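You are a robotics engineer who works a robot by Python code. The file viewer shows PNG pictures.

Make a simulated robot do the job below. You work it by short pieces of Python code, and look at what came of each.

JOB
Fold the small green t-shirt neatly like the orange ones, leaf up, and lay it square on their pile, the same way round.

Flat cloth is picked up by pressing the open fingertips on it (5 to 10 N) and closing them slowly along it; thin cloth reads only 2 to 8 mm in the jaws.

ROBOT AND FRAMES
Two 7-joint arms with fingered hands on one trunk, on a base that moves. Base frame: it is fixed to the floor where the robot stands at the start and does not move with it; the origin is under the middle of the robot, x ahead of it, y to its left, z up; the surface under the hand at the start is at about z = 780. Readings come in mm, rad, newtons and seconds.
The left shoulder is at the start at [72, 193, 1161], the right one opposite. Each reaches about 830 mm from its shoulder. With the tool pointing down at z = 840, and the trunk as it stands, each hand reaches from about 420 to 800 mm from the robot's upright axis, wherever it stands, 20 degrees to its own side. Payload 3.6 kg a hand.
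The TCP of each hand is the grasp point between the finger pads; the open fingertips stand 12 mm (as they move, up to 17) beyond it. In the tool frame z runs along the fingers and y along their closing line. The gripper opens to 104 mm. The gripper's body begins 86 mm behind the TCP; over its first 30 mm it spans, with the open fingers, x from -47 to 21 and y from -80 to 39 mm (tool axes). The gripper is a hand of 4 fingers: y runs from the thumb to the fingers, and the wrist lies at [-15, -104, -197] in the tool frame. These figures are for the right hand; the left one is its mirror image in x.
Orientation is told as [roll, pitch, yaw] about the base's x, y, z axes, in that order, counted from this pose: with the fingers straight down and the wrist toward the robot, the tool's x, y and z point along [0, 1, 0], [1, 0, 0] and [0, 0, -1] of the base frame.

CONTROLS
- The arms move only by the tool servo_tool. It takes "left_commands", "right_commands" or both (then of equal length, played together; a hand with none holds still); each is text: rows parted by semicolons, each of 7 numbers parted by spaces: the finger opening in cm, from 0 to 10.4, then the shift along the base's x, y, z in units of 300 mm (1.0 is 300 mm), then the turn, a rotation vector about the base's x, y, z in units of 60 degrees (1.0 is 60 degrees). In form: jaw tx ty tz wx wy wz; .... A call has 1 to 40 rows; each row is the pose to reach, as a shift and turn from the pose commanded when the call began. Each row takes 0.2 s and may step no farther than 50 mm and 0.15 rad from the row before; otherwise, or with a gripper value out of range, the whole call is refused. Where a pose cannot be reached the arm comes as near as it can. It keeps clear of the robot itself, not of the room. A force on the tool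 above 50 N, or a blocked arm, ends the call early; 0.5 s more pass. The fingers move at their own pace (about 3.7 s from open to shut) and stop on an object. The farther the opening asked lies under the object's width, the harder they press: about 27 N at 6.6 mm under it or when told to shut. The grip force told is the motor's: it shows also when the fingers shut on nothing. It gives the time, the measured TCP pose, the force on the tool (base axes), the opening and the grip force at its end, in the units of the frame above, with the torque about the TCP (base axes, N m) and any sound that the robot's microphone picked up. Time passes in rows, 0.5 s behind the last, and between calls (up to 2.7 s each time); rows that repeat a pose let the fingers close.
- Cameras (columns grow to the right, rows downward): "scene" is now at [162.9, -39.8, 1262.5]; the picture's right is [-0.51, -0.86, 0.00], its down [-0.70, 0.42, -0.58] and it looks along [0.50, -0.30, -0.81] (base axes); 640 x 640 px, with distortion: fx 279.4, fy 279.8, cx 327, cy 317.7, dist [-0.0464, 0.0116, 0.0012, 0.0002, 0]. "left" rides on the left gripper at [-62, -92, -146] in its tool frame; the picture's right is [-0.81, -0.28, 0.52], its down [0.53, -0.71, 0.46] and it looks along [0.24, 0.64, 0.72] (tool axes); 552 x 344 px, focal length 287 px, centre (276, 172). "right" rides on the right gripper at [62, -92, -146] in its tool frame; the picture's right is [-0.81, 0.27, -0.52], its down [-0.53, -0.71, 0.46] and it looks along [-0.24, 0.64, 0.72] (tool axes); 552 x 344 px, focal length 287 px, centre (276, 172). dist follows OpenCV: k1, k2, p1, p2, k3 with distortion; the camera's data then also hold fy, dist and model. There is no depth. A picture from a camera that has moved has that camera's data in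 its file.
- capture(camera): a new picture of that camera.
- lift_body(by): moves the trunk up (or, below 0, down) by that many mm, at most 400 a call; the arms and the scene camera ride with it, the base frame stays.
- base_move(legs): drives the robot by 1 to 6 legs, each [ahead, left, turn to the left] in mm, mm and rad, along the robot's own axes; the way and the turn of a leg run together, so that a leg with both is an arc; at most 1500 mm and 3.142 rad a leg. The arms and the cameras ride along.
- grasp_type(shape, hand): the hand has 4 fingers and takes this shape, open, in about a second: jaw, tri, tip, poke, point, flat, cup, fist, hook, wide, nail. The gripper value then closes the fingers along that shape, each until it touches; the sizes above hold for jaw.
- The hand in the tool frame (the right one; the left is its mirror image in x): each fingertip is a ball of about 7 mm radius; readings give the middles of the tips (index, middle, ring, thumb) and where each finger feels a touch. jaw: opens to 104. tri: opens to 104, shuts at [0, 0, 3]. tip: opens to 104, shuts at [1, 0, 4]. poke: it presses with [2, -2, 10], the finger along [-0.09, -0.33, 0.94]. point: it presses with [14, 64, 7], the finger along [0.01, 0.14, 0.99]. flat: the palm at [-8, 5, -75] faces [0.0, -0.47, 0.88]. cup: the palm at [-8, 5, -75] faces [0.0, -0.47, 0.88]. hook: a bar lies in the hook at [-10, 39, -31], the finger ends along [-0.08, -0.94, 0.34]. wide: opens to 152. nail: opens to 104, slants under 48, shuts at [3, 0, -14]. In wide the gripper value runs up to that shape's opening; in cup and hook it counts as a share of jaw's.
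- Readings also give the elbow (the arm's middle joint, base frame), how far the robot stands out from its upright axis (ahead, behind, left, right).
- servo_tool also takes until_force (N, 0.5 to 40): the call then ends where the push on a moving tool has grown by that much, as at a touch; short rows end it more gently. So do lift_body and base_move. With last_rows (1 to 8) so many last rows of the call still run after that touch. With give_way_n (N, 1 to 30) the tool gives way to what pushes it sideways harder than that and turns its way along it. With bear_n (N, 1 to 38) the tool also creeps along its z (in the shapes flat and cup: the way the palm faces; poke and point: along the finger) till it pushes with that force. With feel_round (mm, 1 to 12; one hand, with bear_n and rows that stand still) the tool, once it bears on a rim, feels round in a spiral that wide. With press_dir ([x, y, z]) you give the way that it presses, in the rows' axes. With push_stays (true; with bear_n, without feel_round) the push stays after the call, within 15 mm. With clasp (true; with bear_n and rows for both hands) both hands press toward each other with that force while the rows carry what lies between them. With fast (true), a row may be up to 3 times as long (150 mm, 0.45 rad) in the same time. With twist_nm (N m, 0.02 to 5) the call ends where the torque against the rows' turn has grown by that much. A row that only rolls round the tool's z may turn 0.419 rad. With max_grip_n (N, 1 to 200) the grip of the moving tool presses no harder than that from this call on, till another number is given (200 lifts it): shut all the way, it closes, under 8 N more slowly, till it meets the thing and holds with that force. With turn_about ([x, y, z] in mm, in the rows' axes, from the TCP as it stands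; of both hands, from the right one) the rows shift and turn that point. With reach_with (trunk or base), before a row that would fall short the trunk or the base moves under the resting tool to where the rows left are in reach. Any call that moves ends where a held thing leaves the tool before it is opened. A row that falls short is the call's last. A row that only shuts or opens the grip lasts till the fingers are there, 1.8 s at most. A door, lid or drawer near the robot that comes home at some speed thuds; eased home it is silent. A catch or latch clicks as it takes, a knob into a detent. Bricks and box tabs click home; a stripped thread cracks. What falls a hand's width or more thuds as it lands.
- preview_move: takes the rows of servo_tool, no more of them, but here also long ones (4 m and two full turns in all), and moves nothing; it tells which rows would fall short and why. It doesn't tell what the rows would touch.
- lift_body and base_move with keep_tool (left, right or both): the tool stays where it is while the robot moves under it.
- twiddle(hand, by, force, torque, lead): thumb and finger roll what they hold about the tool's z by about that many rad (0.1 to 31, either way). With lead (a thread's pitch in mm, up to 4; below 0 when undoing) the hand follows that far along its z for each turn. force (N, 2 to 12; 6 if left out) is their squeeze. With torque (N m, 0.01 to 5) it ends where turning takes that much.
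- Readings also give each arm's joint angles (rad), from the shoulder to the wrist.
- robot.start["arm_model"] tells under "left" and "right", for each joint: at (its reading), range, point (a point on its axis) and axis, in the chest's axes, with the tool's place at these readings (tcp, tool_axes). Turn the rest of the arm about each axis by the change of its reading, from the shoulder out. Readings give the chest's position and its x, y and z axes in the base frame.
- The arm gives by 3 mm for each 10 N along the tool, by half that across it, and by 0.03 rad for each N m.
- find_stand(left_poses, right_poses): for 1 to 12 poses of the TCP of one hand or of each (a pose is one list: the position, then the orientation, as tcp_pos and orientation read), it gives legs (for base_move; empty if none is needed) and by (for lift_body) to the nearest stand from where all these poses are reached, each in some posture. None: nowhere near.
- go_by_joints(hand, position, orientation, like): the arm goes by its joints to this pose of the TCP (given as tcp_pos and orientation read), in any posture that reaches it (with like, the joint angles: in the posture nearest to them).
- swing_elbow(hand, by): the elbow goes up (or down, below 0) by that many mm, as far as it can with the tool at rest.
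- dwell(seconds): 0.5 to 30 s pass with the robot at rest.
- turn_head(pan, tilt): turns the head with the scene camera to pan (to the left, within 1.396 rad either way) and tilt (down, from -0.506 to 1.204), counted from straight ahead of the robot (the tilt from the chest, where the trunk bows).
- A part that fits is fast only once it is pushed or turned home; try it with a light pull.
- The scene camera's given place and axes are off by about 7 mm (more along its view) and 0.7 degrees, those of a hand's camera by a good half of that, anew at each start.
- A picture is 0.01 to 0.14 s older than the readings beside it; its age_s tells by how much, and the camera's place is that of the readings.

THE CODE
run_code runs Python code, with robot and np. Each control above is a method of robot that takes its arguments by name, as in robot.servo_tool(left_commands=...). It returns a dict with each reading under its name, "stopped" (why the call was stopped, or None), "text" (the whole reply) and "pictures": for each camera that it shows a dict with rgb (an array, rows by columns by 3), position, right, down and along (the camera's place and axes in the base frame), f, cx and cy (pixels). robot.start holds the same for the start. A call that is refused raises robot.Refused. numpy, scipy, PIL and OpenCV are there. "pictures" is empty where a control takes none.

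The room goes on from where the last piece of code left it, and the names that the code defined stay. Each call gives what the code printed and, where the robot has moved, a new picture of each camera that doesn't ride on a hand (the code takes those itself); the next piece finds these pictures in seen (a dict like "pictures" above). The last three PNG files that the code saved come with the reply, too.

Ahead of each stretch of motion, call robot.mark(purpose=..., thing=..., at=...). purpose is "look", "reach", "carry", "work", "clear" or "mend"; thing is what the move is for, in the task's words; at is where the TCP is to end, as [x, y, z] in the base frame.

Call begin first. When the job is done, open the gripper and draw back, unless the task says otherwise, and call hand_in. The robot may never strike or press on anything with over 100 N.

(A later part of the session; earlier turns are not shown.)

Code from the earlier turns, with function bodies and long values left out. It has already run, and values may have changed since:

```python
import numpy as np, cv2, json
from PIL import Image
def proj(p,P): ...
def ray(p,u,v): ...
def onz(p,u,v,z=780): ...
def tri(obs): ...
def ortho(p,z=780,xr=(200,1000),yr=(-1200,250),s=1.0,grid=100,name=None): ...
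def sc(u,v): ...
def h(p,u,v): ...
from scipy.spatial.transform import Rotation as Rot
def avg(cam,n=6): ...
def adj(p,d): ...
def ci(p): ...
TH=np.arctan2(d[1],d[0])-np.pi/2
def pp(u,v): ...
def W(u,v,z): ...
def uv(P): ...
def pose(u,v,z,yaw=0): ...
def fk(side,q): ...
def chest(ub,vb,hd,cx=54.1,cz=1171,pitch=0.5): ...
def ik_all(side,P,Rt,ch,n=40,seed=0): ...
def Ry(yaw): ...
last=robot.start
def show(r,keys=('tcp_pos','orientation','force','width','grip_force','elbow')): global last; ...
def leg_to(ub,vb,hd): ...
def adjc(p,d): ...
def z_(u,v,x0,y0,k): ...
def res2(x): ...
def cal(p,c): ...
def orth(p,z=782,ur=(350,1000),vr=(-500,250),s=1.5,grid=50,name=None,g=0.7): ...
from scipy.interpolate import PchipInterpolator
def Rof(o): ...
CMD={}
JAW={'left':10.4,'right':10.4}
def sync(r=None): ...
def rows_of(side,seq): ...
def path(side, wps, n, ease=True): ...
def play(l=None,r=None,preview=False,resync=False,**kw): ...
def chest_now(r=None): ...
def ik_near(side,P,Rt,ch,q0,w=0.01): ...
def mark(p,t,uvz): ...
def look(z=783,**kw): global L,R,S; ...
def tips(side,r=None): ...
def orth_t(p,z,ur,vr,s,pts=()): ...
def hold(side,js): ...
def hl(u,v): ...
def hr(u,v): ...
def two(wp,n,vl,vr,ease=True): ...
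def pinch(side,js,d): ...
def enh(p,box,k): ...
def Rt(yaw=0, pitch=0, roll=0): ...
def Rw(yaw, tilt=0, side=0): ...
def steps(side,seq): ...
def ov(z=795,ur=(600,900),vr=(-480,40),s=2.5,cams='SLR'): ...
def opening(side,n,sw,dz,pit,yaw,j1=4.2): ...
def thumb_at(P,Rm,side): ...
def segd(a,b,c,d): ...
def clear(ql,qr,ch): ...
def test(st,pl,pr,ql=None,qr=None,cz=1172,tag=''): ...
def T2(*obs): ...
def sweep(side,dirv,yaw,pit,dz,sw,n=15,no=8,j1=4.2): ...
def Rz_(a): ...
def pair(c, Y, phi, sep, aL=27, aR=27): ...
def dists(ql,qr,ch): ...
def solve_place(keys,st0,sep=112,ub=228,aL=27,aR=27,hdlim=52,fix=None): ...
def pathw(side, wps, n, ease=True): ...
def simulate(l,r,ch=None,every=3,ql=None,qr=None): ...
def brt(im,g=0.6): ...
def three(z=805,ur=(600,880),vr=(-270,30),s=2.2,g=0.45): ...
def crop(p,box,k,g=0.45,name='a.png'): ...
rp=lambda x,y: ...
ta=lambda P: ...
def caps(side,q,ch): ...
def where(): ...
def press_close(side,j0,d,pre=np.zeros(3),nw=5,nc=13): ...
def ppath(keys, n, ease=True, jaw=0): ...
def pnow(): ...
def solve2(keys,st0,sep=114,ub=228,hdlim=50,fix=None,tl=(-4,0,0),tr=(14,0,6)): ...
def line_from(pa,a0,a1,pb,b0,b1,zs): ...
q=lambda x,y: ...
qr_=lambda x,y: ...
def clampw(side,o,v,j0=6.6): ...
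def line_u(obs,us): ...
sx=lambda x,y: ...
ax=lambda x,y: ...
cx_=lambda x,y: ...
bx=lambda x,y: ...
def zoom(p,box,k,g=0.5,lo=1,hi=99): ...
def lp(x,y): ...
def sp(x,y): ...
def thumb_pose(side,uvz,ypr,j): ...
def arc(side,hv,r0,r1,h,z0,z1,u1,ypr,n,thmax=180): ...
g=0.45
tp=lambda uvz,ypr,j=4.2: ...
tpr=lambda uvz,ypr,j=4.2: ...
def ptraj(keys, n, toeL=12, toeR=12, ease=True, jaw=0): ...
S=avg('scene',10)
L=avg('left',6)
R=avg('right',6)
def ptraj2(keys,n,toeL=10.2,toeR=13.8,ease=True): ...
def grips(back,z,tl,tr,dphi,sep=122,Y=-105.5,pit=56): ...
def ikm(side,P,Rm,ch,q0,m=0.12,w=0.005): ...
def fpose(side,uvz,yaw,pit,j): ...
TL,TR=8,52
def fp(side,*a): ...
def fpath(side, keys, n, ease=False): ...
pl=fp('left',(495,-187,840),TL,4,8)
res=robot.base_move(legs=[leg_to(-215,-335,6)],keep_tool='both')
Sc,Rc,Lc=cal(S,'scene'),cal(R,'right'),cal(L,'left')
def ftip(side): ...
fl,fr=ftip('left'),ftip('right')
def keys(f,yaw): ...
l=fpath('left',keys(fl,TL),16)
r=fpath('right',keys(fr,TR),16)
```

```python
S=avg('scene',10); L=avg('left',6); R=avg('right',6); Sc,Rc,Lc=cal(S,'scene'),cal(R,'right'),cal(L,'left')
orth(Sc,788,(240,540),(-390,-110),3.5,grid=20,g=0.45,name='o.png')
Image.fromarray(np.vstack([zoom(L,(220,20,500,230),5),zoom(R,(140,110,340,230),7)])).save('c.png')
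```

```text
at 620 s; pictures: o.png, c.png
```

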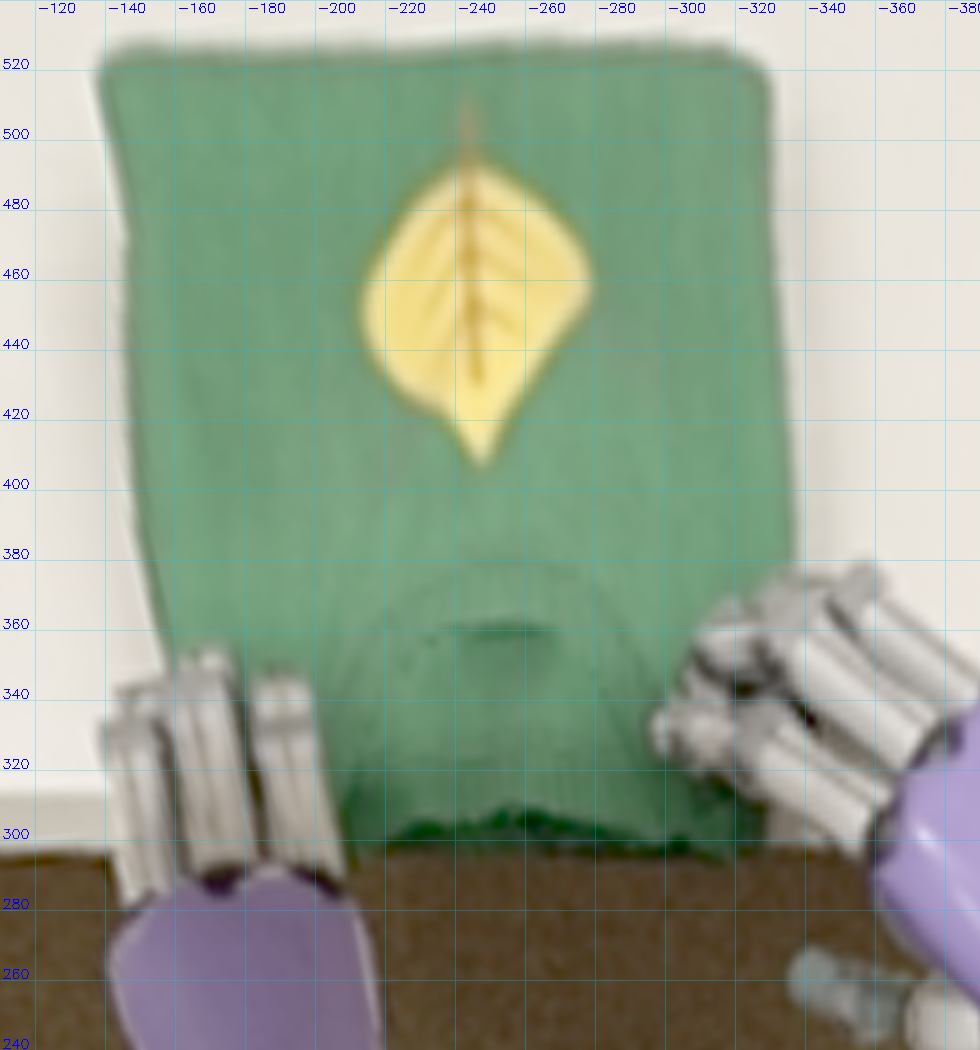

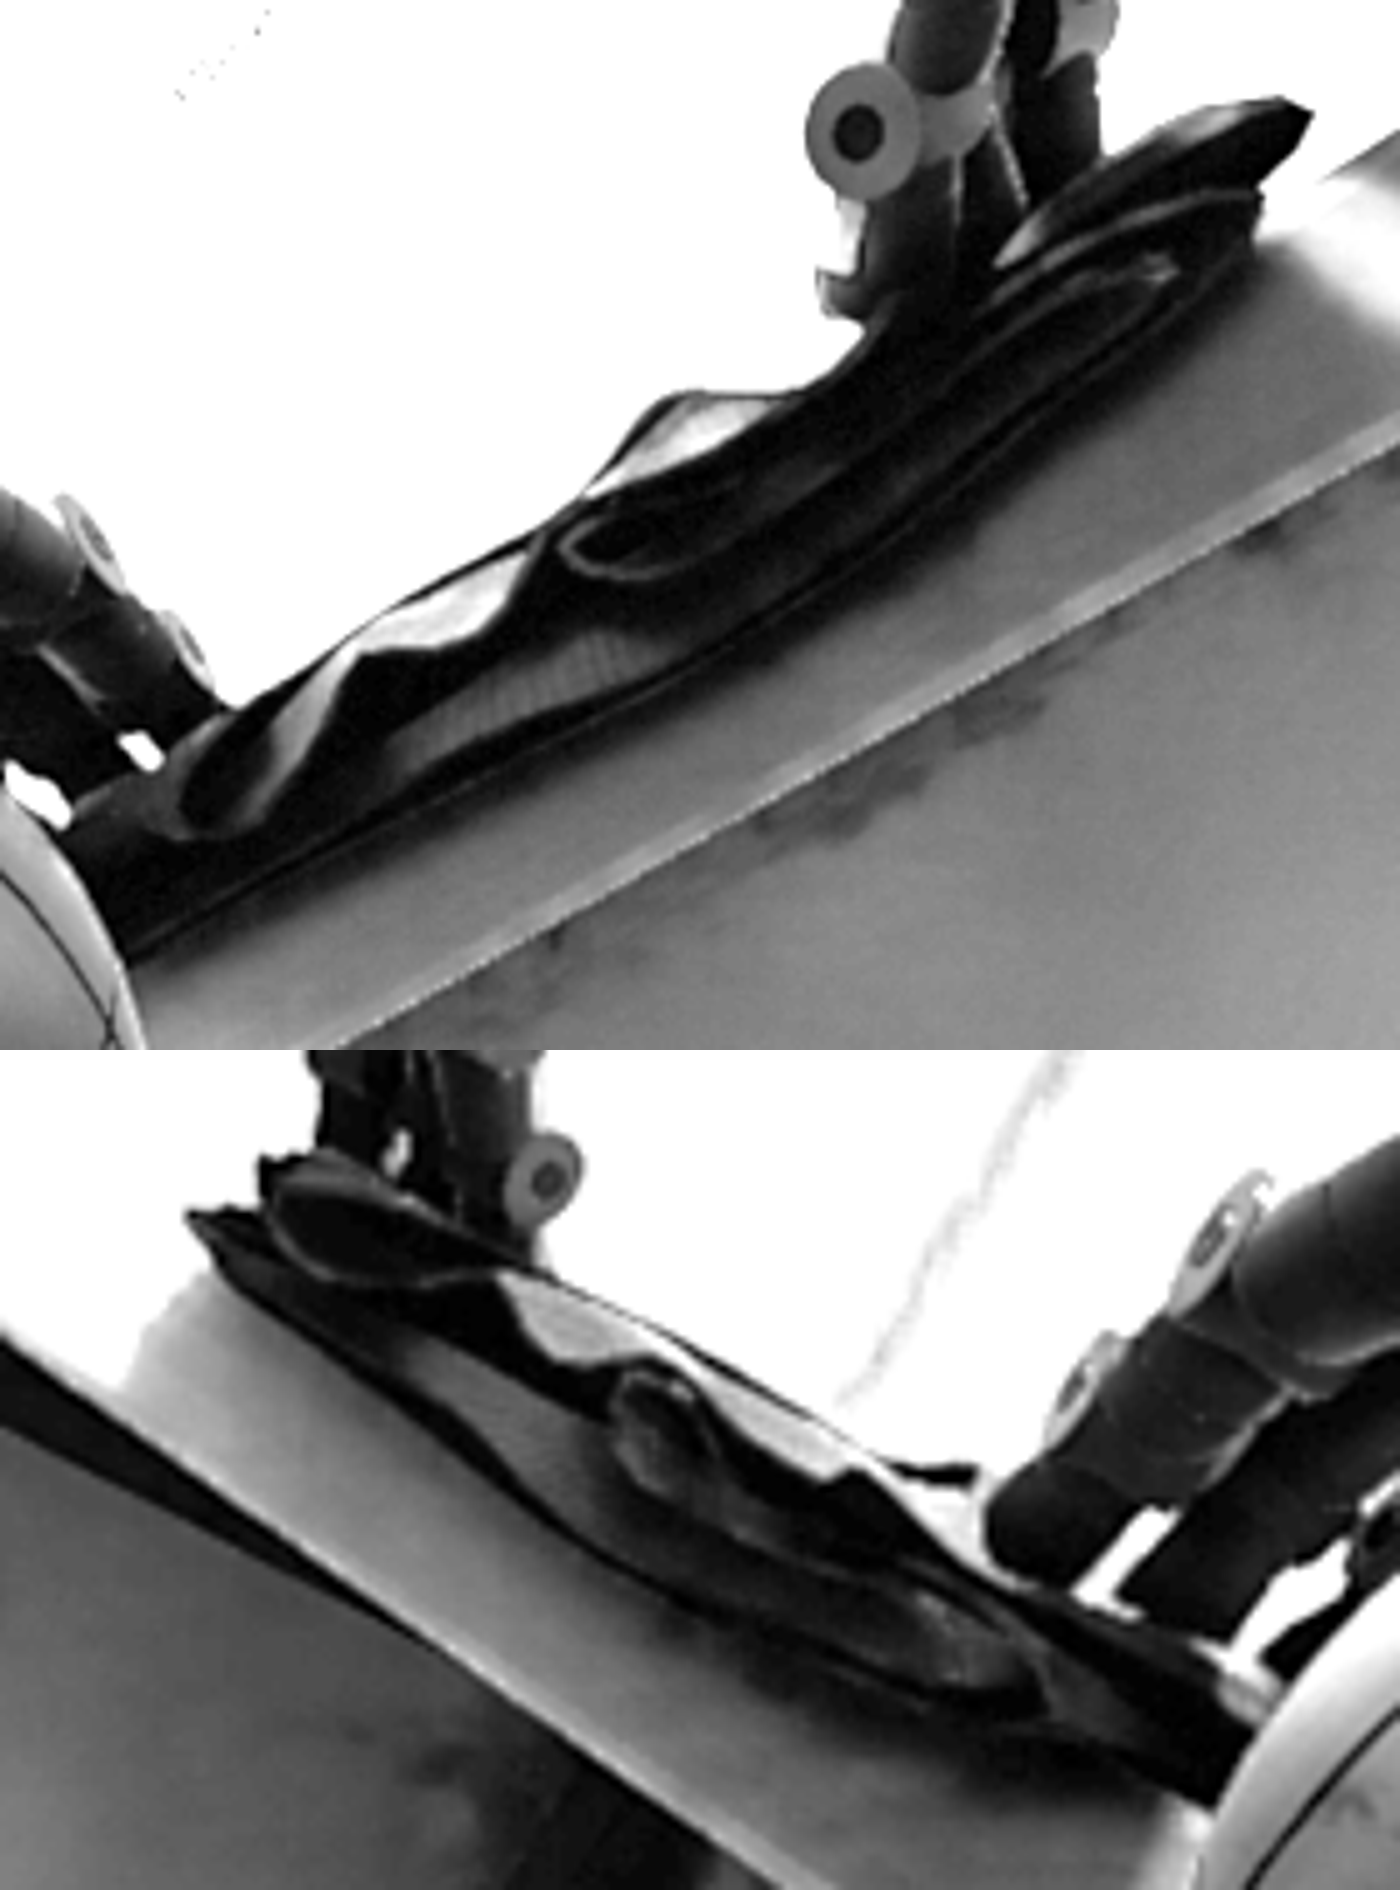

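```python
fl,fr=ftip('left'),ftip('right'); print(fl,fr)
def keys(f,yaw,u1,v1): return [(0,f[0],f[1],f[2],yaw,56,7.4),(0.25,f[0]+3,f[1],817,yaw,56,8.8),(0.42,u1-1,v1,815,yaw,56,8.8),(0.6,u1,v1,795,yaw,56,8.4),(0.68,u1-1,v1,794.5,yaw,56,8.2),(1,324,v1,794.5,yaw,56,7.4)]
l=fpath('left',keys(fl,TL,342,-186),22); r=fpath('right',keys(fr,TR,346,-307),22)
print([tuple(int(x) for x in uv(p+Rm@np.array([0,-7.7-5*j,3]))) for p,Rm,j in r[::2]])
mark('work','folded green t-shirt',uv(l[-1][0]))
play(l,r)
S=avg('scene',8); L=avg('left',3); R=avg('right',3); Sc,Rc,Lc=cal(S,'scene'),cal(R,'right'),cal(L,'left')
orth(Sc,788,(240,540),(-390,-110),3.5,grid=20,g=0.45,name='o.png')
Image.fromarray(np.hstack([brt(L['rgb'],g),brt(R['rgb'],g)])).resize((1932,602),Image.BICUBIC).save('h.png'); print(tips('left').round(),tips('right').round())
```

```text
[ 325.245 -187.26   798.623] [ 324.763 -307.838  798.323]
[(290, -347, 726), (289, -350, 730), (289, -352, 731), (296, -351, 731), (306, -351, 730), (308, -350, 722), (309, -349, 713), (309, -348, 714), (306, -347, 716), (302, -346, 718), (295, -345, 719)]
t 625.7 stopped None
left uvz [ 296.5 -192.3  760.2] ori [-0.007, -0.979, -0.099] F [-0.3, -1.5, 1.8] w 75.1 g 0.0 elb [ 24.  16. 960.] q [1.299, 0.522, -1.948, 1.634, -0.913, -1.597, 2.154]
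right uvz [ 305.4 -328.1  759.7] ori [0.0, -0.977, 0.665] F [0.4, 1.3, 3.3] w 75.4 g 0.0 elb [ -11. -680.  921.] q [0.81, 0.658, -0.993, 1.452, 0.429, 0.482, 0.232]
robot x, y, heading [-287.2, -272.9, -0.151]; stands out [560.0, 260.0, 400.0, 440.0]; chest position [-233.4, -279.9, 1174.3]; 
[[ 325. -193.  795.]
 [ 323. -177.  795.]
 [ 317. -161.  796.]
 [ 274. -196.  721.]] [[ 318. -301.  795.]
 [ 332. -312.  795.]
 [ 342. -325.  797.]
 [ 292. -347.  721.]]
at 626 s; pictures: scene, o.png, h.png
```

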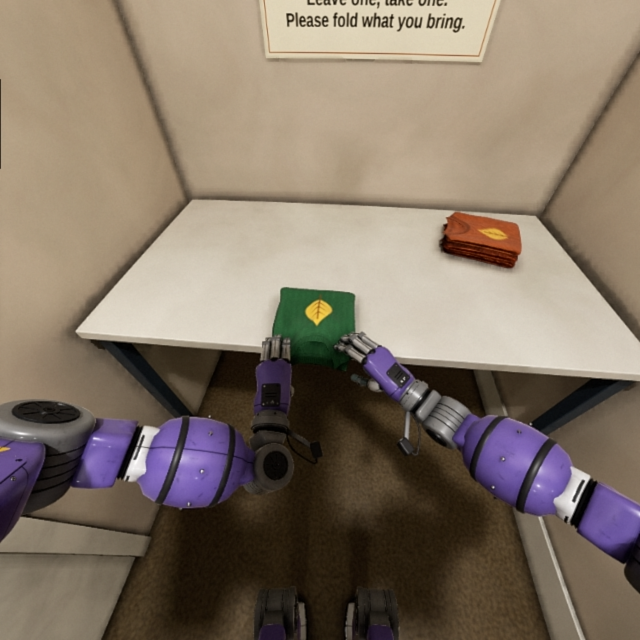

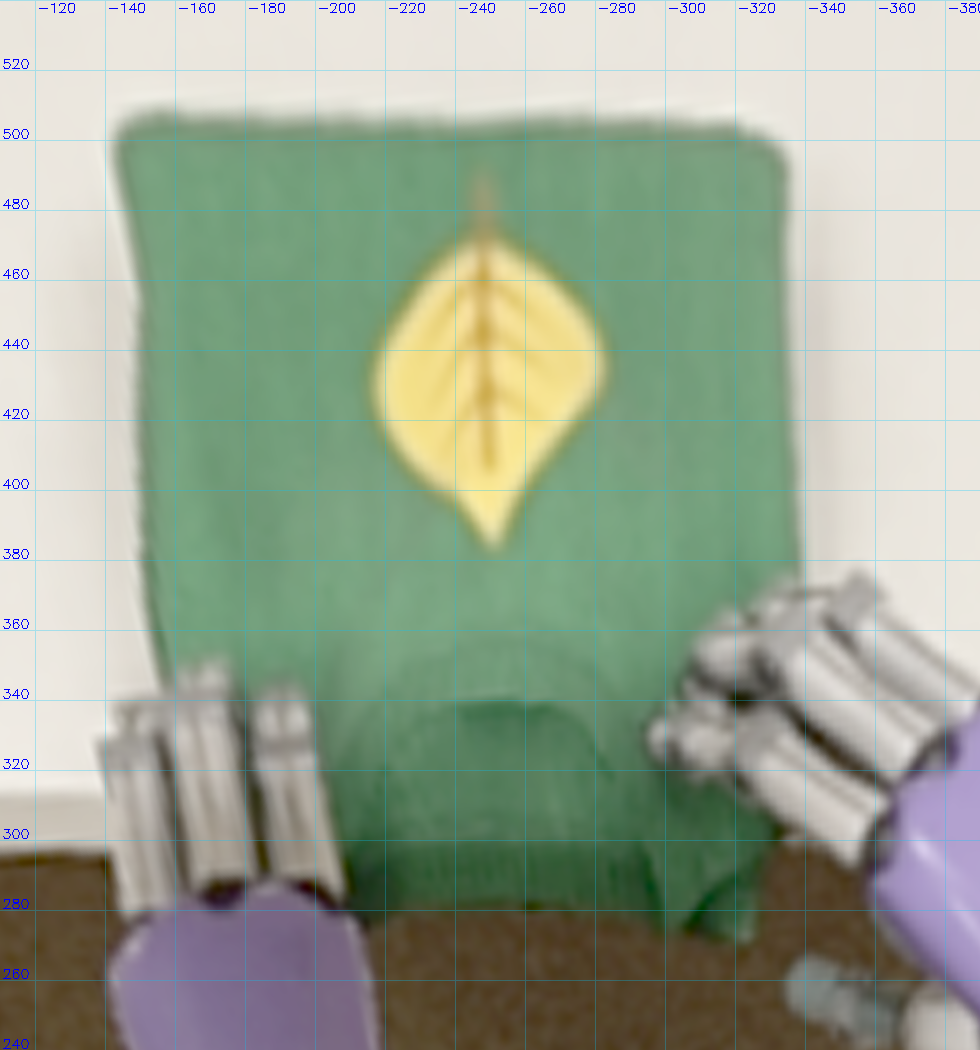

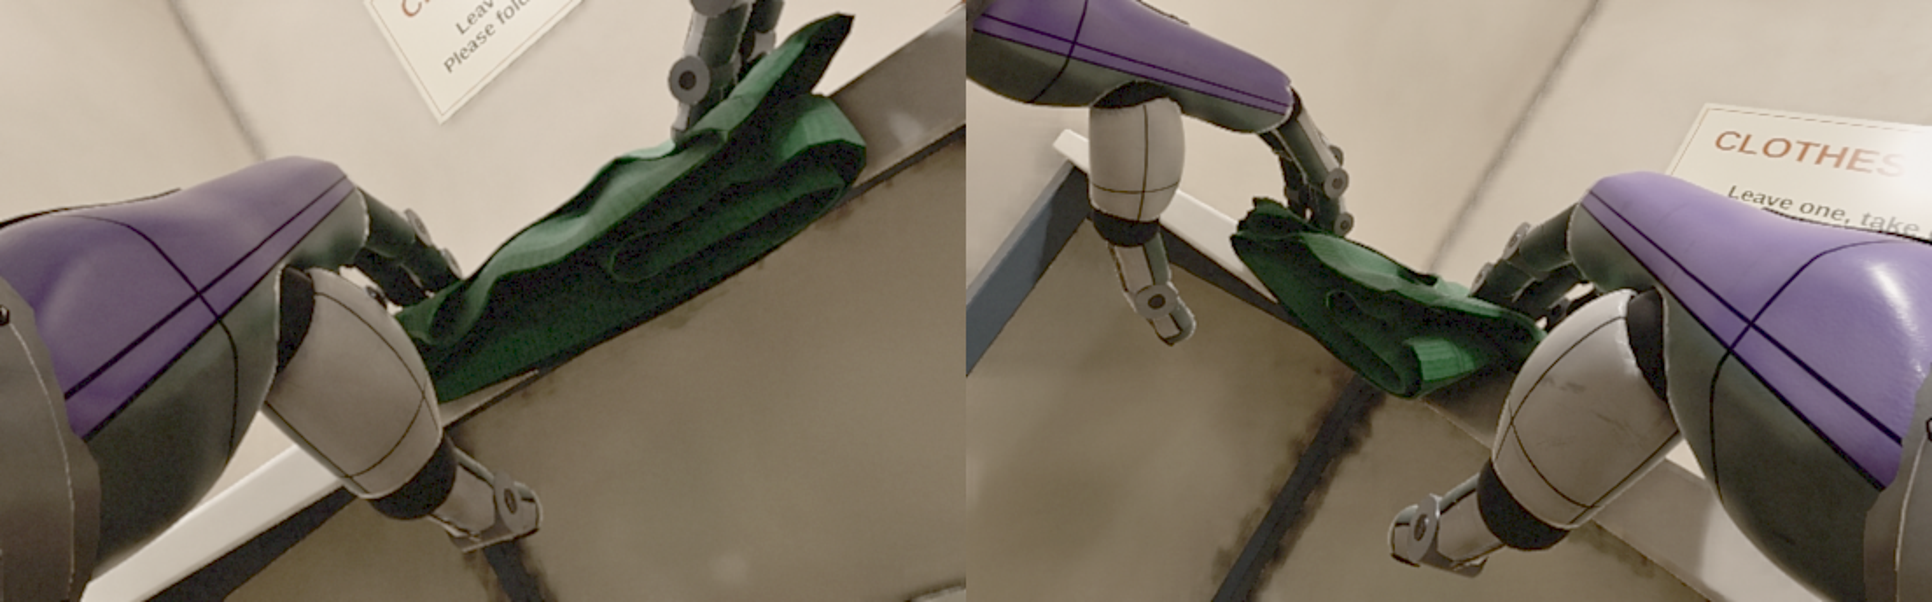

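```python
fl,fr=ftip('left'),ftip('right'); print(fl,fr)
r0=fpath('right',[(0,*fr,TR,56,7.4),(0.35,325,-305,812,TR,56,7.8),(0.6,326,-297,811,TR,56,7.8),(1,326,-296,795,TR,56,7.2)],8)
l0=fpath('left',[(0,*fl,TL,56,7.4),(1,324,-186,794,TL,56,7.2)],8)
def ck(v,yaw,u0,ue): return [(0,u0,v,794.5,yaw,56,7.2),(0.42,323,v,794.5,yaw,56,4.5),(0.73,317,v,796,yaw,56,2.5),(1,ue,v,798,yaw,56,0.8)]
l1=fpath('left',ck(-186,TL,324,313),14); r1=fpath('right',ck(-296,TR,326,311),14)
l1+=[(l1[-1][0],l1[-1][1],j) for j in(0.4,0,0,0)]; r1+=[(r1[-1][0],r1[-1][1],j) for j in(0.4,0,0,0)]
print([tuple(int(x) for x in uv(p+Rm@np.array([0,-7.7-5*j,3]))) for p,Rm,j in r1[::2]])
simulate(l0+l1,r0+r1,every=8)
mark('reach','folded green t-shirt',uv(l1[-1][0]))
play(l0+l1,r0+r1)
S=avg('scene',6); L=avg('left',4); R=avg('right',4); Sc,Rc,Lc=cal(S,'scene'),cal(R,'right'),cal(L,'left')
orth(Sc,788,(240,540),(-390,-110),3.5,grid=20,g=0.45,name='o.png')
Image.fromarray(np.hstack([brt(L['rgb'],0.38),brt(R['rgb'],0.38)])).resize((1932,602),Image.BICUBIC).save('h.png'); print(tips('left').round(),tips('right').round())
```

```text
[ 324.  -186.   794.5] [ 324.  -307.   794.5]
[(295, -331, 726), (297, -327, 734), (299, -323, 741), (300, -319, 749), (300, -315, 757), (300, -311, 766), (300, -307, 774), (301, -304, 780), (302, -303, 782)]
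0 0.0 [ 1.3  0.5 -1.9  1.6 -0.9 -1.6  2.2] 0.0 [ 0.8  0.7 -1.   1.5  0.4  0.5  0.2] arm-arm 86 fing/fing vl 70 vr -738 umax 353 zmin 728
8 0.0 [ 1.3  0.5 -1.9  1.6 -0.9 -1.6  2.1] 0.0 [ 0.8  0.6 -1.   1.5  0.4  0.5  0.2] arm-arm 74 fing/fing vl 71 vr -727 umax 356 zmin 731
16 0.0 [ 1.3  0.5 -1.9  1.7 -0.9 -1.6  2.1] 0.0 [ 0.8  0.6 -1.   1.5  0.4  0.4  0.2] arm-arm 67 fing/fing vl 78 vr -729 umax 355 zmin 747
24 0.0 [ 1.4  0.6 -1.9  1.7 -0.9 -1.6  2.1] 0.0 [ 0.8  0.6 -0.9  1.6  0.4  0.3  0.2] arm-arm 62 fing/fing vl 84 vr -731 umax 351 zmin 759
25 0.0 [ 1.4  0.6 -1.9  1.7 -0.9 -1.6  2.1] 0.0 [ 0.8  0.6 -0.9  1.6  0.4  0.3  0.2] arm-arm 62 fing/fing vl 84 vr -731 umax 351 zmin 759
t 632.0 stopped None
left uvz [ 303.6 -190.1  790.9] ori [-0.005, -0.979, -0.101] F [-1.1, -1.6, 2.3] w 9.6 g 27.1 elb [ 30.  29. 976.] q [1.361, 0.567, -1.941, 1.744, -0.878, -1.599, 2.093]
right uvz [ 303.3 -302.1  791.1] ori [-0.003, -0.976, 0.668] F [0.3, 2.0, 2.4] w 9.6 g 26.8 elb [ -14. -676.  917.] q [0.794, 0.644, -0.935, 1.588, 0.44, 0.337, 0.194]
robot x, y, heading [-287.2, -272.8, -0.151]; stands out [550.0, 260.0, 410.0, 440.0]; chest position [-233.2, -279.9, 1173.5]; 
[[ 316. -191.  801.]
 [ 312. -178.  799.]
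 [ 306. -163.  798.]
 [ 302. -191.  788.]] [[ 308. -289.  802.]
 [ 318. -301.  800.]
 [ 329. -314.  798.]
 [ 300. -302.  790.]]
at 633 s; pictures: scene, o.png, h.png
```

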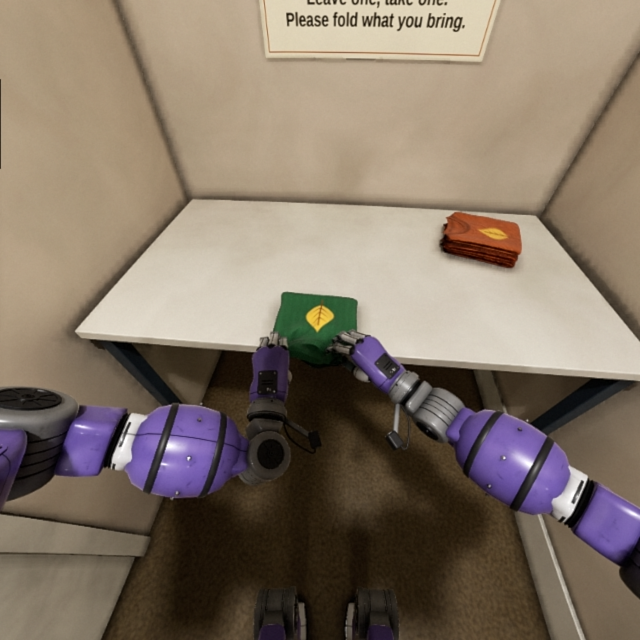

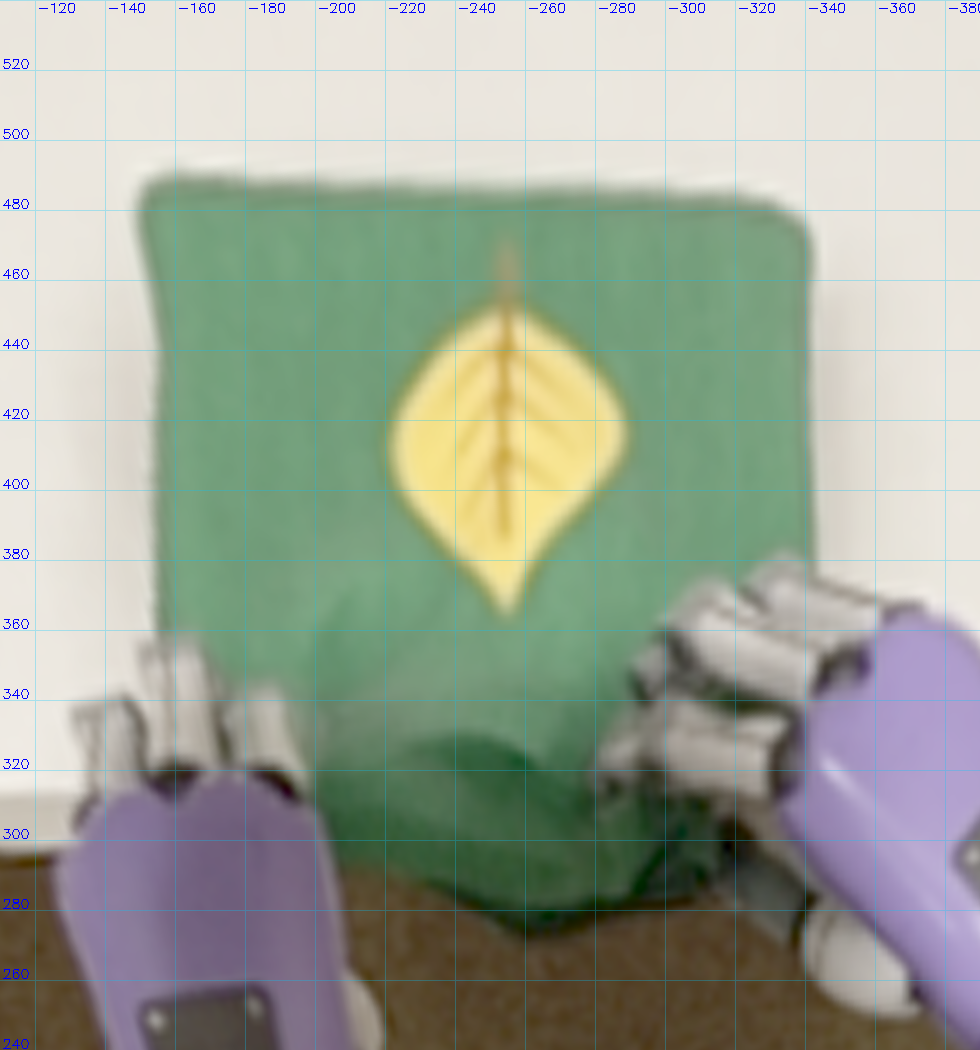

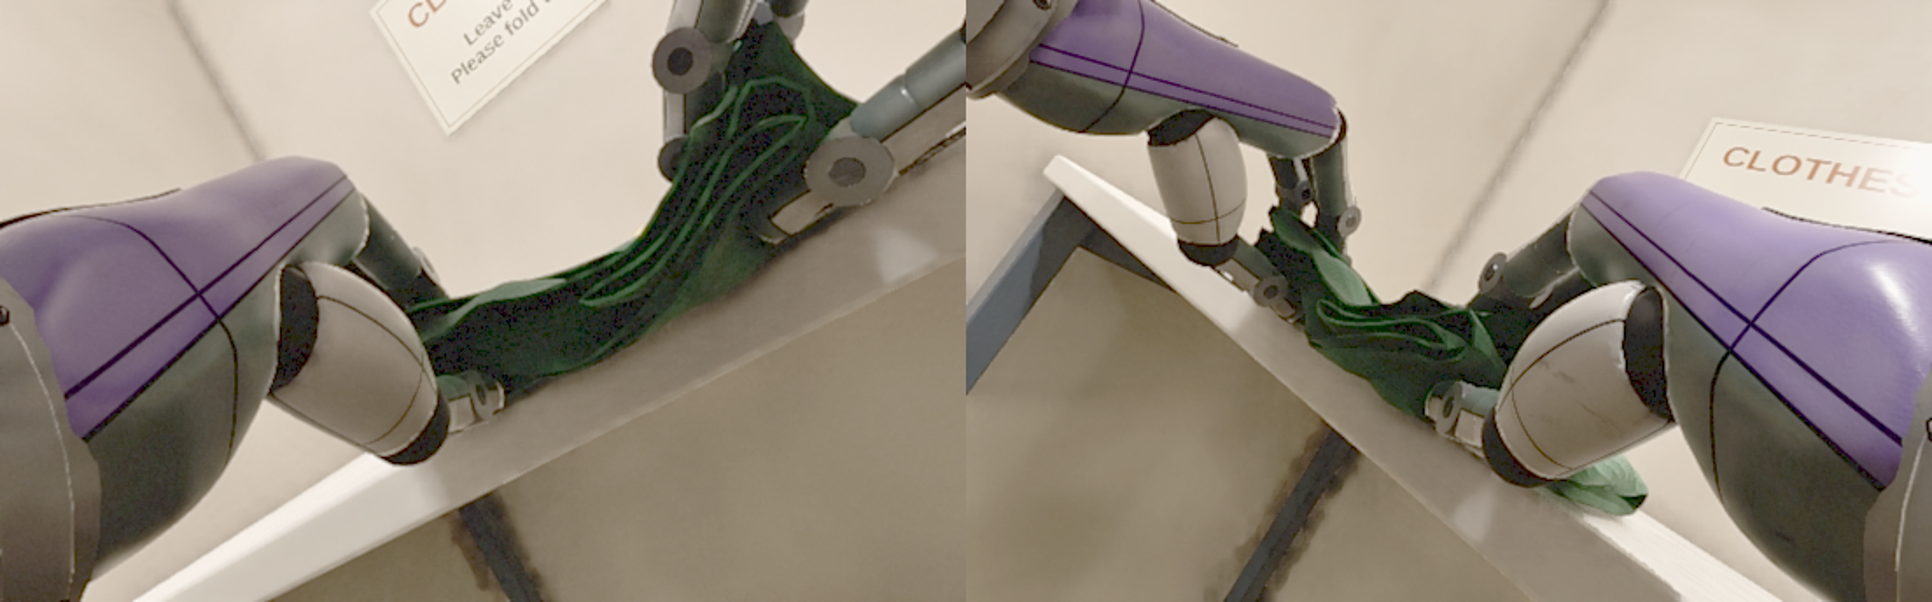

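```python
def gp(c,Y,dphi,sep=112,dl=0,dr=0):
    B=Rot.from_euler('z',TH+np.radians(Y)).as_matrix(); Pm=Rot.from_euler('y',-np.radians(dphi)).as_matrix(); Bi=Rot.from_euler('z',-TH).as_matrix()
    lf=np.array([-np.sin(np.radians(Y)),np.cos(np.radians(Y)),0])*sep/2; c=np.array(c,float)
    return (W(*(c+lf)),B@Pm@Bi@Rt(TL,56+dl,0)),(W(*(c-lf)),B@Pm@Bi@Rt(TR,56+dr,0))
def gpath(keys,n,ease=True):
    # keys: (frac,u,v,z,Y,dphi,sep,jaw)
    X=np.array([k[1:] for k in keys],float); f=PchipInterpolator([k[0] for k in keys],X); s=np.arange(1,n+1)/n
    if ease: s=0.5*s+0.5*(3*s**2-2*s**3)
    l=[];r=[]
    for x in f(s):
        a,b=gp(x[:3],x[3],x[4],x[5]); j=float(np.clip(x[6],0,10.4)); l.append((*a,j)); r.append((*b,j))
    return l,r
print(pnow())
l,r=gpath([(0,303.5,-246,791,0,0,112,0),(0.3,330,-246,855,0,-6,112,0),(0.7,385,-244,960,0,-17,112,0),(1,410,-242,1025,-8,-22,112,0)],16)
print(steps('left',l),steps('right',r)); a,b=simulate(l,r,every=4)
l2,r2=gpath([(0,410,-242,1025,-8,-22,112,0),(1,440,-238,1035,-60,-22,112,0)],14)
a,b=simulate(l2,r2,every=2,ql=a,qr=b)
for st in[(210,-390,-40),(215,-400,-37)]:
    ch=chest(*st,cz=1173); print(st)
    l3,r3=gpath([(0,745,-798,1035,-105.5,-22,112,0),(0.25,745,-798,990,-105.5,-20,112,0),(0.65,766,-722,925,-105.5,-10,112,0),(1,787,-648,858,-105.5,0,112,0)],12,ease=False)
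    simulate(l3,r3,ch=ch,every=3,ql=a,qr=b)
```

```text
(0, (np.float64(303.56226713604264), np.float64(-245.87152734035595), np.float64(790.5350816584588)), np.float64(-0.38821637279374954), 112.15051267349104, (np.float64(8.4), np.float64(56.0), np.float64(0.0)), (np.float64(52.4), np.float64(56.0), np.float64(-0.0)))
(np.float64(24.392004561588745), 0.04102226629178836) (np.float64(24.392004561588745), 0.0410222662917883)
0 0.0 [ 1.4  0.6 -1.9  1.8 -0.9 -1.6  2.1] 0.0 [ 0.8  0.7 -0.9  1.6  0.5  0.3  0.2] arm-arm 62 fing/fing vl 87 vr -734 umax 354 zmin 768
4 0.0 [ 1.5  0.6 -1.9  1.9 -0.7 -1.5  1.9] 0.0 [ 0.9  0.7 -0.9  1.7  0.5  0.1  0.3] arm-arm 62 fing/fing vl 104 vr -747 umax 377 zmin 829
8 0.0 [ 1.7  0.7 -1.7  2.  -0.2 -1.4  1.7] 0.0 [ 1.2  0.8 -1.   1.8  0.7 -0.1  0.5] arm-arm 62 fing/fing vl 116 vr -758 umax 422 zmin 927
12 0.0 [ 1.9  0.7 -1.6  2.   0.1 -1.3  1.5] 0.0 [ 1.4  0.8 -1.   1.8  0.8 -0.3  0.6] arm-arm 62 fing/fing vl 122 vr -754 umax 452 zmin 976
15 0.0 [ 2.   0.7 -1.6  2.   0.3 -1.2  1.4] 0.0 [ 1.4  0.7 -0.9  1.9  0.7 -0.5  0.7] arm-arm 62 fing/fing vl 129 vr -742 umax 469 zmin 967
0 0.0 [ 2.   0.7 -1.6  1.9  0.3 -1.1  1.4] 0.0 [ 1.4  0.7 -0.9  1.9  0.6 -0.6  0.8] arm-arm 62 fing/fing vl 132 vr -737 umax 472 zmin 958
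2 0.0 [ 2.   0.8 -1.6  1.9  0.3 -0.9  1.3] 0.0 [ 1.3  0.6 -0.8  2.   0.4 -0.7  0.9] arm-arm 62 fing/fing vl 139 vr -719 umax 483 zmin 936
4 0.0 [ 2.   0.8 -1.6  1.8  0.4 -0.7  1.2] 0.0 [ 1.2  0.5 -0.8  2.   0.2 -0.9  1. ] arm-arm 62 fing/fing vl 144 vr -693 umax 496 zmin 915
6 0.0 [ 2.1  0.8 -1.7  1.7  0.6 -0.4  1. ] 0.0 [ 1.2  0.4 -0.8  2.1 -0.1 -1.1  1.1] arm-arm 62 fing/fing vl 141 vr -659 umax 510 zmin 899
8 0.0 [ 2.3  0.7 -2.1  1.5  0.8 -0.   1. ] 0.0 [ 1.2  0.3 -0.8  2.  -0.3 -1.3  1.1] arm-arm 62 fing/fing vl 121 vr -622 umax 522 zmin 890
10 0.0 [ 2.4  0.6 -2.3  1.3  0.7  0.3  1.2] 0.0 [ 1.2  0.2 -0.8  2.  -0.4 -1.5  1.2] arm-arm 62 fing/fing vl 91 vr -588 umax 531 zmin 889
12 0.0 [ 2.4  0.5 -2.4  1.2  0.7  0.5  1.2] 0.0 [ 1.2  0.1 -0.9  1.9 -0.5 -1.6  1.2] arm-arm 62 fing/fing vl 70 vr -566 umax 538 zmin 891
13 0.0 [ 2.4  0.4 -2.4  1.1  0.6  0.6  1.3] 0.0 [ 1.2  0.1 -0.9  1.9 -0.6 -1.6  1.2] arm-arm 62 fing/fing vl 62 vr -566 umax 540 zmin 893
(210, -390, -40)
0 0.0 [ 2.3  0.4 -2.4  1.   0.7  0.6  1.3] 0.0 [ 1.2  0.1 -0.9  1.8 -0.6 -1.5  1.3] arm-arm 62 fing/fing vl -241 vr -838 umax 891 zmin 890
3 0.0 [ 2.2  0.4 -2.3  1.   0.7  0.6  1.1] 0.0 [ 1.2  0.1 -1.   1.8 -0.7 -1.5  1.3] arm-arm 62 fing/fing vl -241 vr -831 umax 894 zmin 876
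6 0.0 [ 2.1  0.6 -2.2  1.   0.7  0.8  0.9] 0.0 [ 1.1 -0.  -1.1  1.6 -0.9 -1.5  1.4] arm-arm 62 fing/fing vl -241 vr -774 umax 912 zmin 867
9 0.0 [ 1.9  0.6 -2.1  0.8  0.8  1.   0.8] 0.0 [ 1.1 -0.1 -1.3  1.4 -1.  -1.5  1.5] arm-arm 62 fing/fing vl -241 vr -719 umax 929 zmin 865
11 0.0 [ 1.7  0.6 -2.1  0.6  0.8  1.2  0.8] 0.0 [ 1.1 -0.3 -1.3  1.1 -1.1 -1.5  1.6] arm-arm 62 fing/fing vl -241 vr -681 umax 940 zmin 827
(215, -400, -37)
0 0.0 [ 2.3  0.3 -2.4  1.   0.7  0.6  1.3] 0.0 [ 1.2  0.1 -0.9  1.9 -0.6 -1.6  1.3] arm-arm 62 fing/fing vl -241 vr -838 umax 891 zmin 885
3 0.0 [ 2.2  0.4 -2.3  1.   0.7  0.6  1.1] 0.0 [ 1.2  0.1 -1.   1.8 -0.7 -1.5  1.3] arm-arm 62 fing/fing vl -241 vr -831 umax 894 zmin 871
6 0.0 [ 2.   0.5 -2.2  1.   0.7  0.8  0.9] 0.0 [ 1.1  0.  -1.1  1.7 -0.9 -1.5  1.4] arm-arm 62 fing/fing vl -241 vr -774 umax 912 zmin 862
9 0.0 [ 1.9  0.6 -2.1  0.8  0.8  1.   0.8] 0.0 [ 1.1 -0.1 -1.3  1.4 -1.  -1.6  1.5] arm-arm 62 fing/fing vl -241 vr -719 umax 929 zmin 859
11 0.0 [ 1.7  0.5 -2.1  0.6  0.8  1.2  0.8] 0.0 [ 1.1 -0.2 -1.3  1.2 -1.1 -1.6  1.6] arm-arm 62 fing/fing vl -241 vr -681 umax 940 zmin 827
at 633 s; pictures: none, as the robot has not moved
```

```python
print(pnow()); print(JAW); where()
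print(len(l),len(r))
look()
```

```text
(0, (np.float64(303.56226713604264), np.float64(-245.87152734035595), np.float64(790.5350816584588)), np.float64(-0.38821637279374954), 112.15051267349104, (np.float64(8.4), np.float64(56.0), np.float64(0.0)), (np.float64(52.4), np.float64(56.0), np.float64(-0.0)))
{'left': 0, 'right': 0}
base [-213. -334.    0.] 5.2
16 16
at 633 s; pictures: h.png, s.png
```

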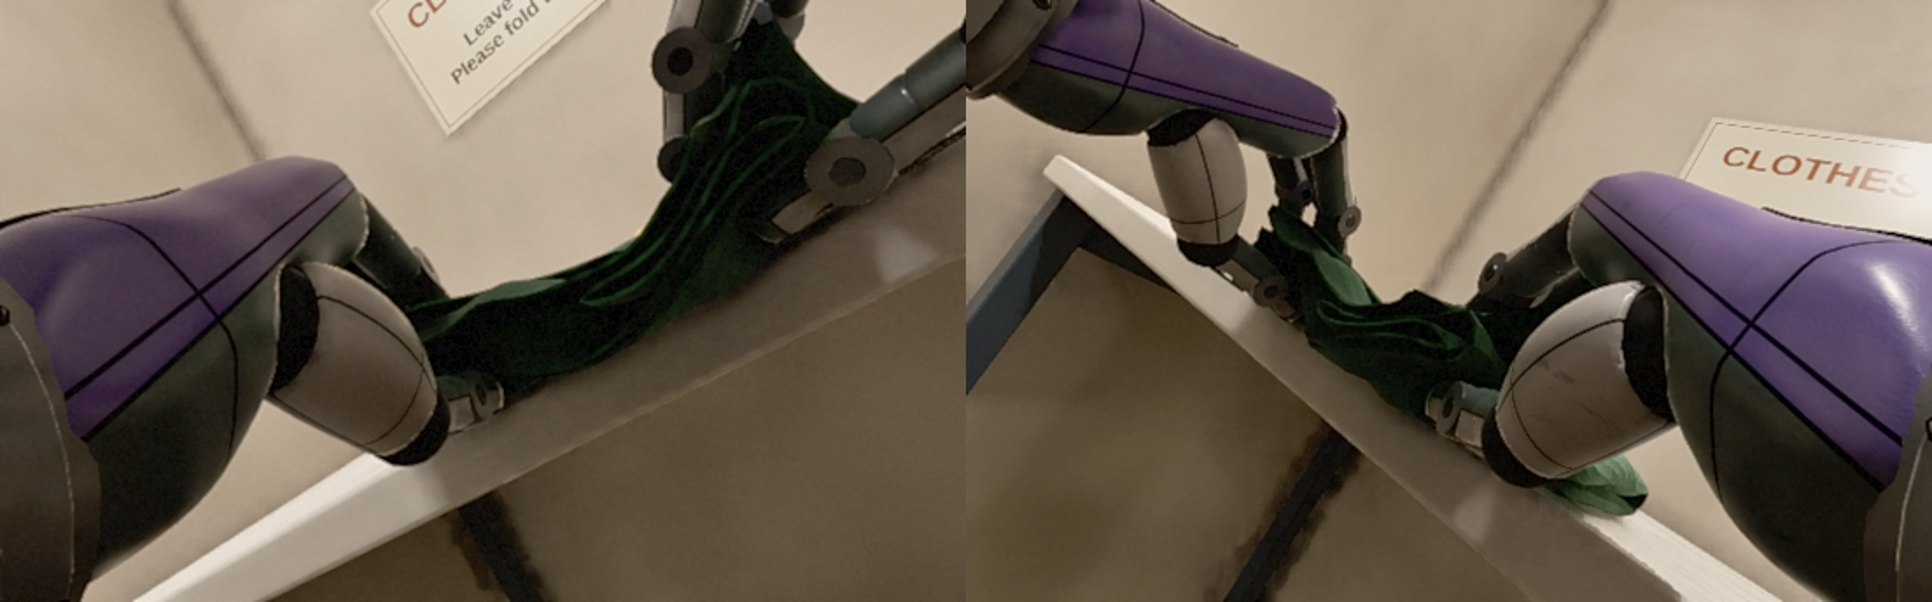

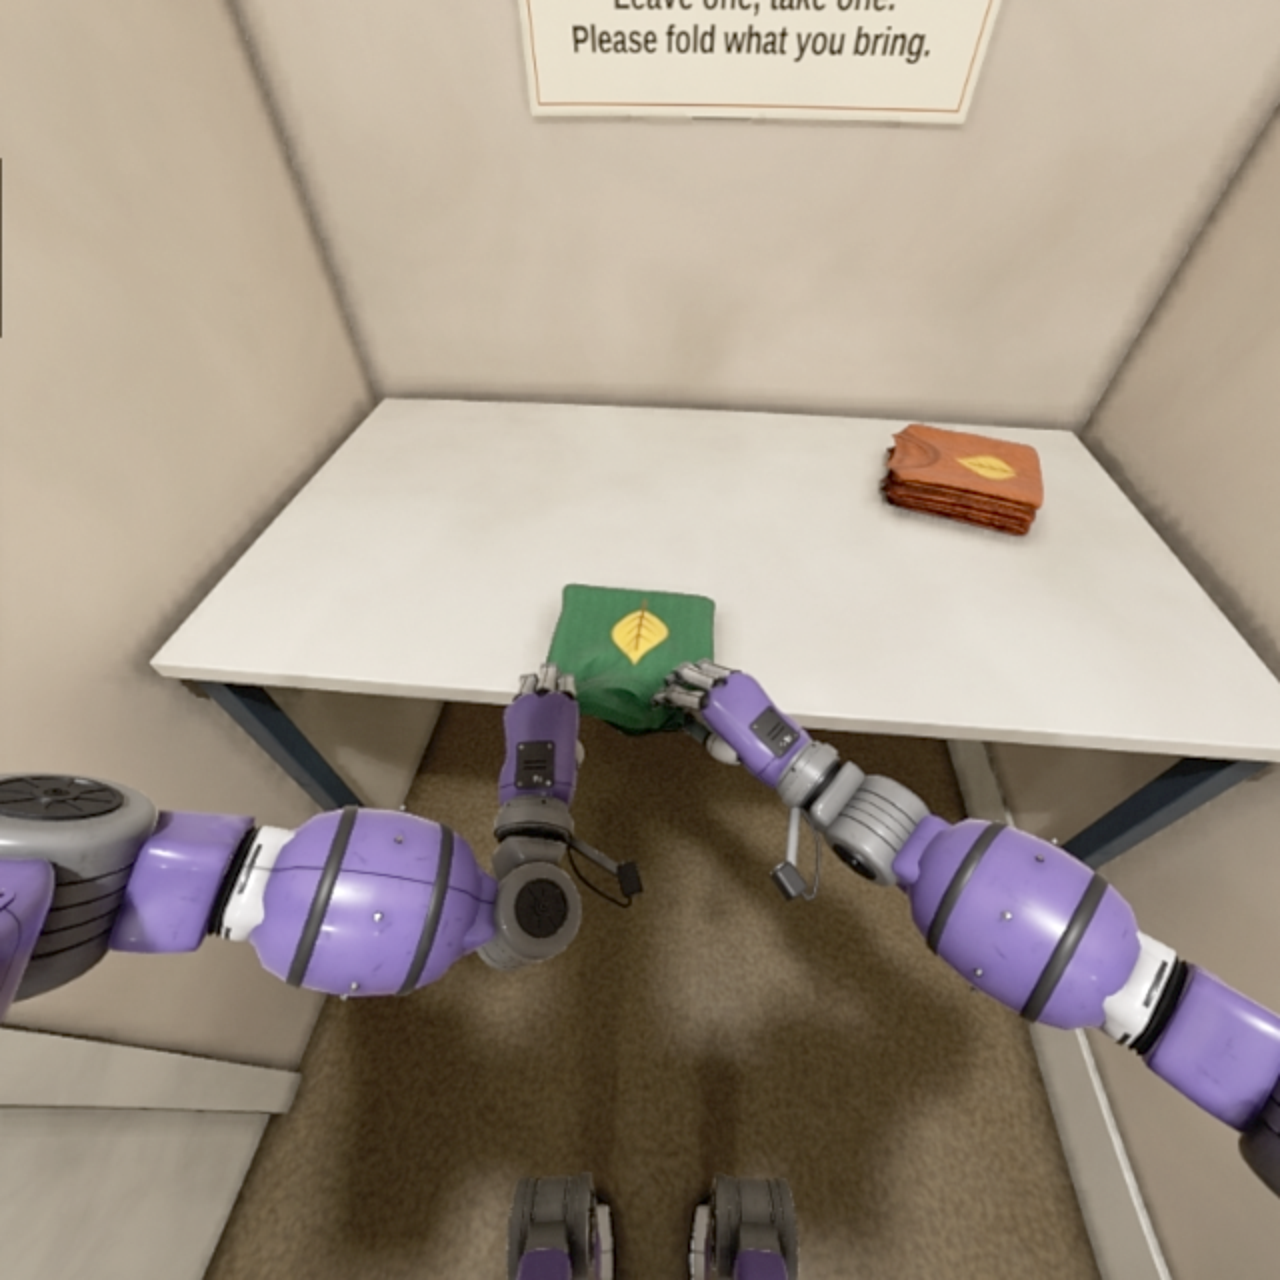

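```python
l,r=gpath([(0,303.5,-246,791,0,0,112,0),(0.3,325,-246,855,0,-6,112,0),(0.7,385,-244,960,0,-17,112,0),(1,410,-242,1025,-8,-22,112,0)],16)
print(steps('left',l),steps('right',r))
print(tips('left'),tips('right'))
for a,b in list(zip(l,r))[:6]:
    print(uv(a[0]+a[1]@np.array([0,-8,3])).round(), uv(b[0]+b[1]@np.array([0,-8,3])).round())
play(l,r,preview=True)
simulate(l,r)
```

```text
(np.float64(25.216435218842303), 0.04102226629178836) (np.float64(25.216435218842275), 0.0410222662917883)
[[ 315.987 -191.24   800.985]
 [ 312.223 -177.632  799.067]
 [ 306.031 -162.643  797.791]
 [ 302.288 -191.354  787.58 ]] [[ 307.866 -288.772  802.013]
 [ 317.869 -300.505  799.785]
 [ 328.924 -314.462  798.068]
 [ 299.751 -301.966  789.612]]
[ 303. -190.  790.] [ 304. -304.  790.]
[ 305. -190.  799.] [ 306. -304.  799.]
[ 309. -190.  811.] [ 310. -304.  811.]
[ 314. -190.  825.] [ 315. -304.  825.]
[ 320. -190.  840.] [ 320. -304.  840.]
[ 327. -190.  858.] [ 328. -304.  858.]
every row is in reach
left fingertips at the last pose, as now bent (base frame): [[374.0, -287.0, 1030.0], [375.0, -274.0, 1030.0], [373.0, -257.0, 1030.0], [357.0, -282.0, 1022.0]]
right fingertips at the last pose, as now bent (base frame): [[328.0, -372.0, 1034.0], [336.0, -390.0, 1026.0], [339.0, -407.0, 1021.0], [315.0, -382.0, 1025.0]]
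0 0.0 [ 1.4  0.6 -1.9  1.8 -0.9 -1.6  2.1] 0.0 [ 0.8  0.7 -0.9  1.6  0.5  0.3  0.2] arm-arm 62 fing/fing vl 87 vr -734 umax 353 zmin 768
3 0.0 [ 1.5  0.6 -1.9  1.9 -0.7 -1.6  2. ] 0.0 [ 0.8  0.7 -0.9  1.7  0.5  0.2  0.3] arm-arm 62 fing/fing vl 101 vr -744 umax 366 zmin 810
6 0.0 [ 1.6  0.7 -1.8  2.  -0.5 -1.5  1.8] 0.0 [ 1.   0.7 -0.9  1.8  0.6 -0.   0.4] arm-arm 62 fing/fing vl 113 vr -754 umax 392 zmin 875
9 0.0 [ 1.8  0.7 -1.7  2.  -0.1 -1.4  1.7] 0.0 [ 1.3  0.8 -1.1  1.8  0.8 -0.1  0.5] arm-arm 62 fing/fing vl 117 vr -759 umax 433 zmin 951
12 0.0 [ 1.9  0.7 -1.6  2.   0.1 -1.3  1.5] 0.0 [ 1.4  0.8 -1.   1.8  0.8 -0.3  0.6] arm-arm 62 fing/fing vl 122 vr -753 umax 452 zmin 974
15 0.0 [ 2.   0.7 -1.6  2.   0.3 -1.2  1.4] 0.0 [ 1.4  0.7 -0.9  1.9  0.7 -0.5  0.7] arm-arm 62 fing/fing vl 129 vr -741 umax 469 zmin 966
at 633 s; pictures: scene
```

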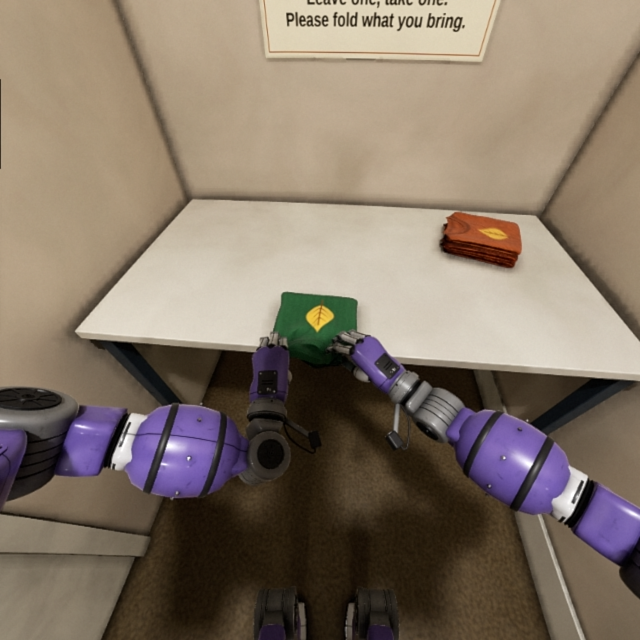

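```python
mark('carry','folded green t-shirt',(785,-655,858))
play(l,r); look()
```

```text
t 636.5 stopped None
left uvz [ 417.7 -186.6 1025.2] ori [0.063, -0.599, -0.285] F [-0.7, -0.8, -0.8] w 6.4 g 27.0 elb [  73.   74. 1142.] q [1.979, 0.724, -1.576, 1.958, 0.255, -1.162, 1.41]
right uvz [ 402.3 -297.9 1024.3] ori [0.394, -0.693, 0.232] F [0.0, 2.1, 0.4] w 6.4 g 27.0 elb [  99. -687. 1023.] q [1.395, 0.726, -0.909, 1.866, 0.705, -0.515, 0.728]
robot x, y, heading [-287.2, -272.8, -0.151]; stands out [670.0, 260.0, 440.0, 460.0]; chest position [-233.0, -279.9, 1173.7];
at 637 s; pictures: scene, h.png, s.png
```

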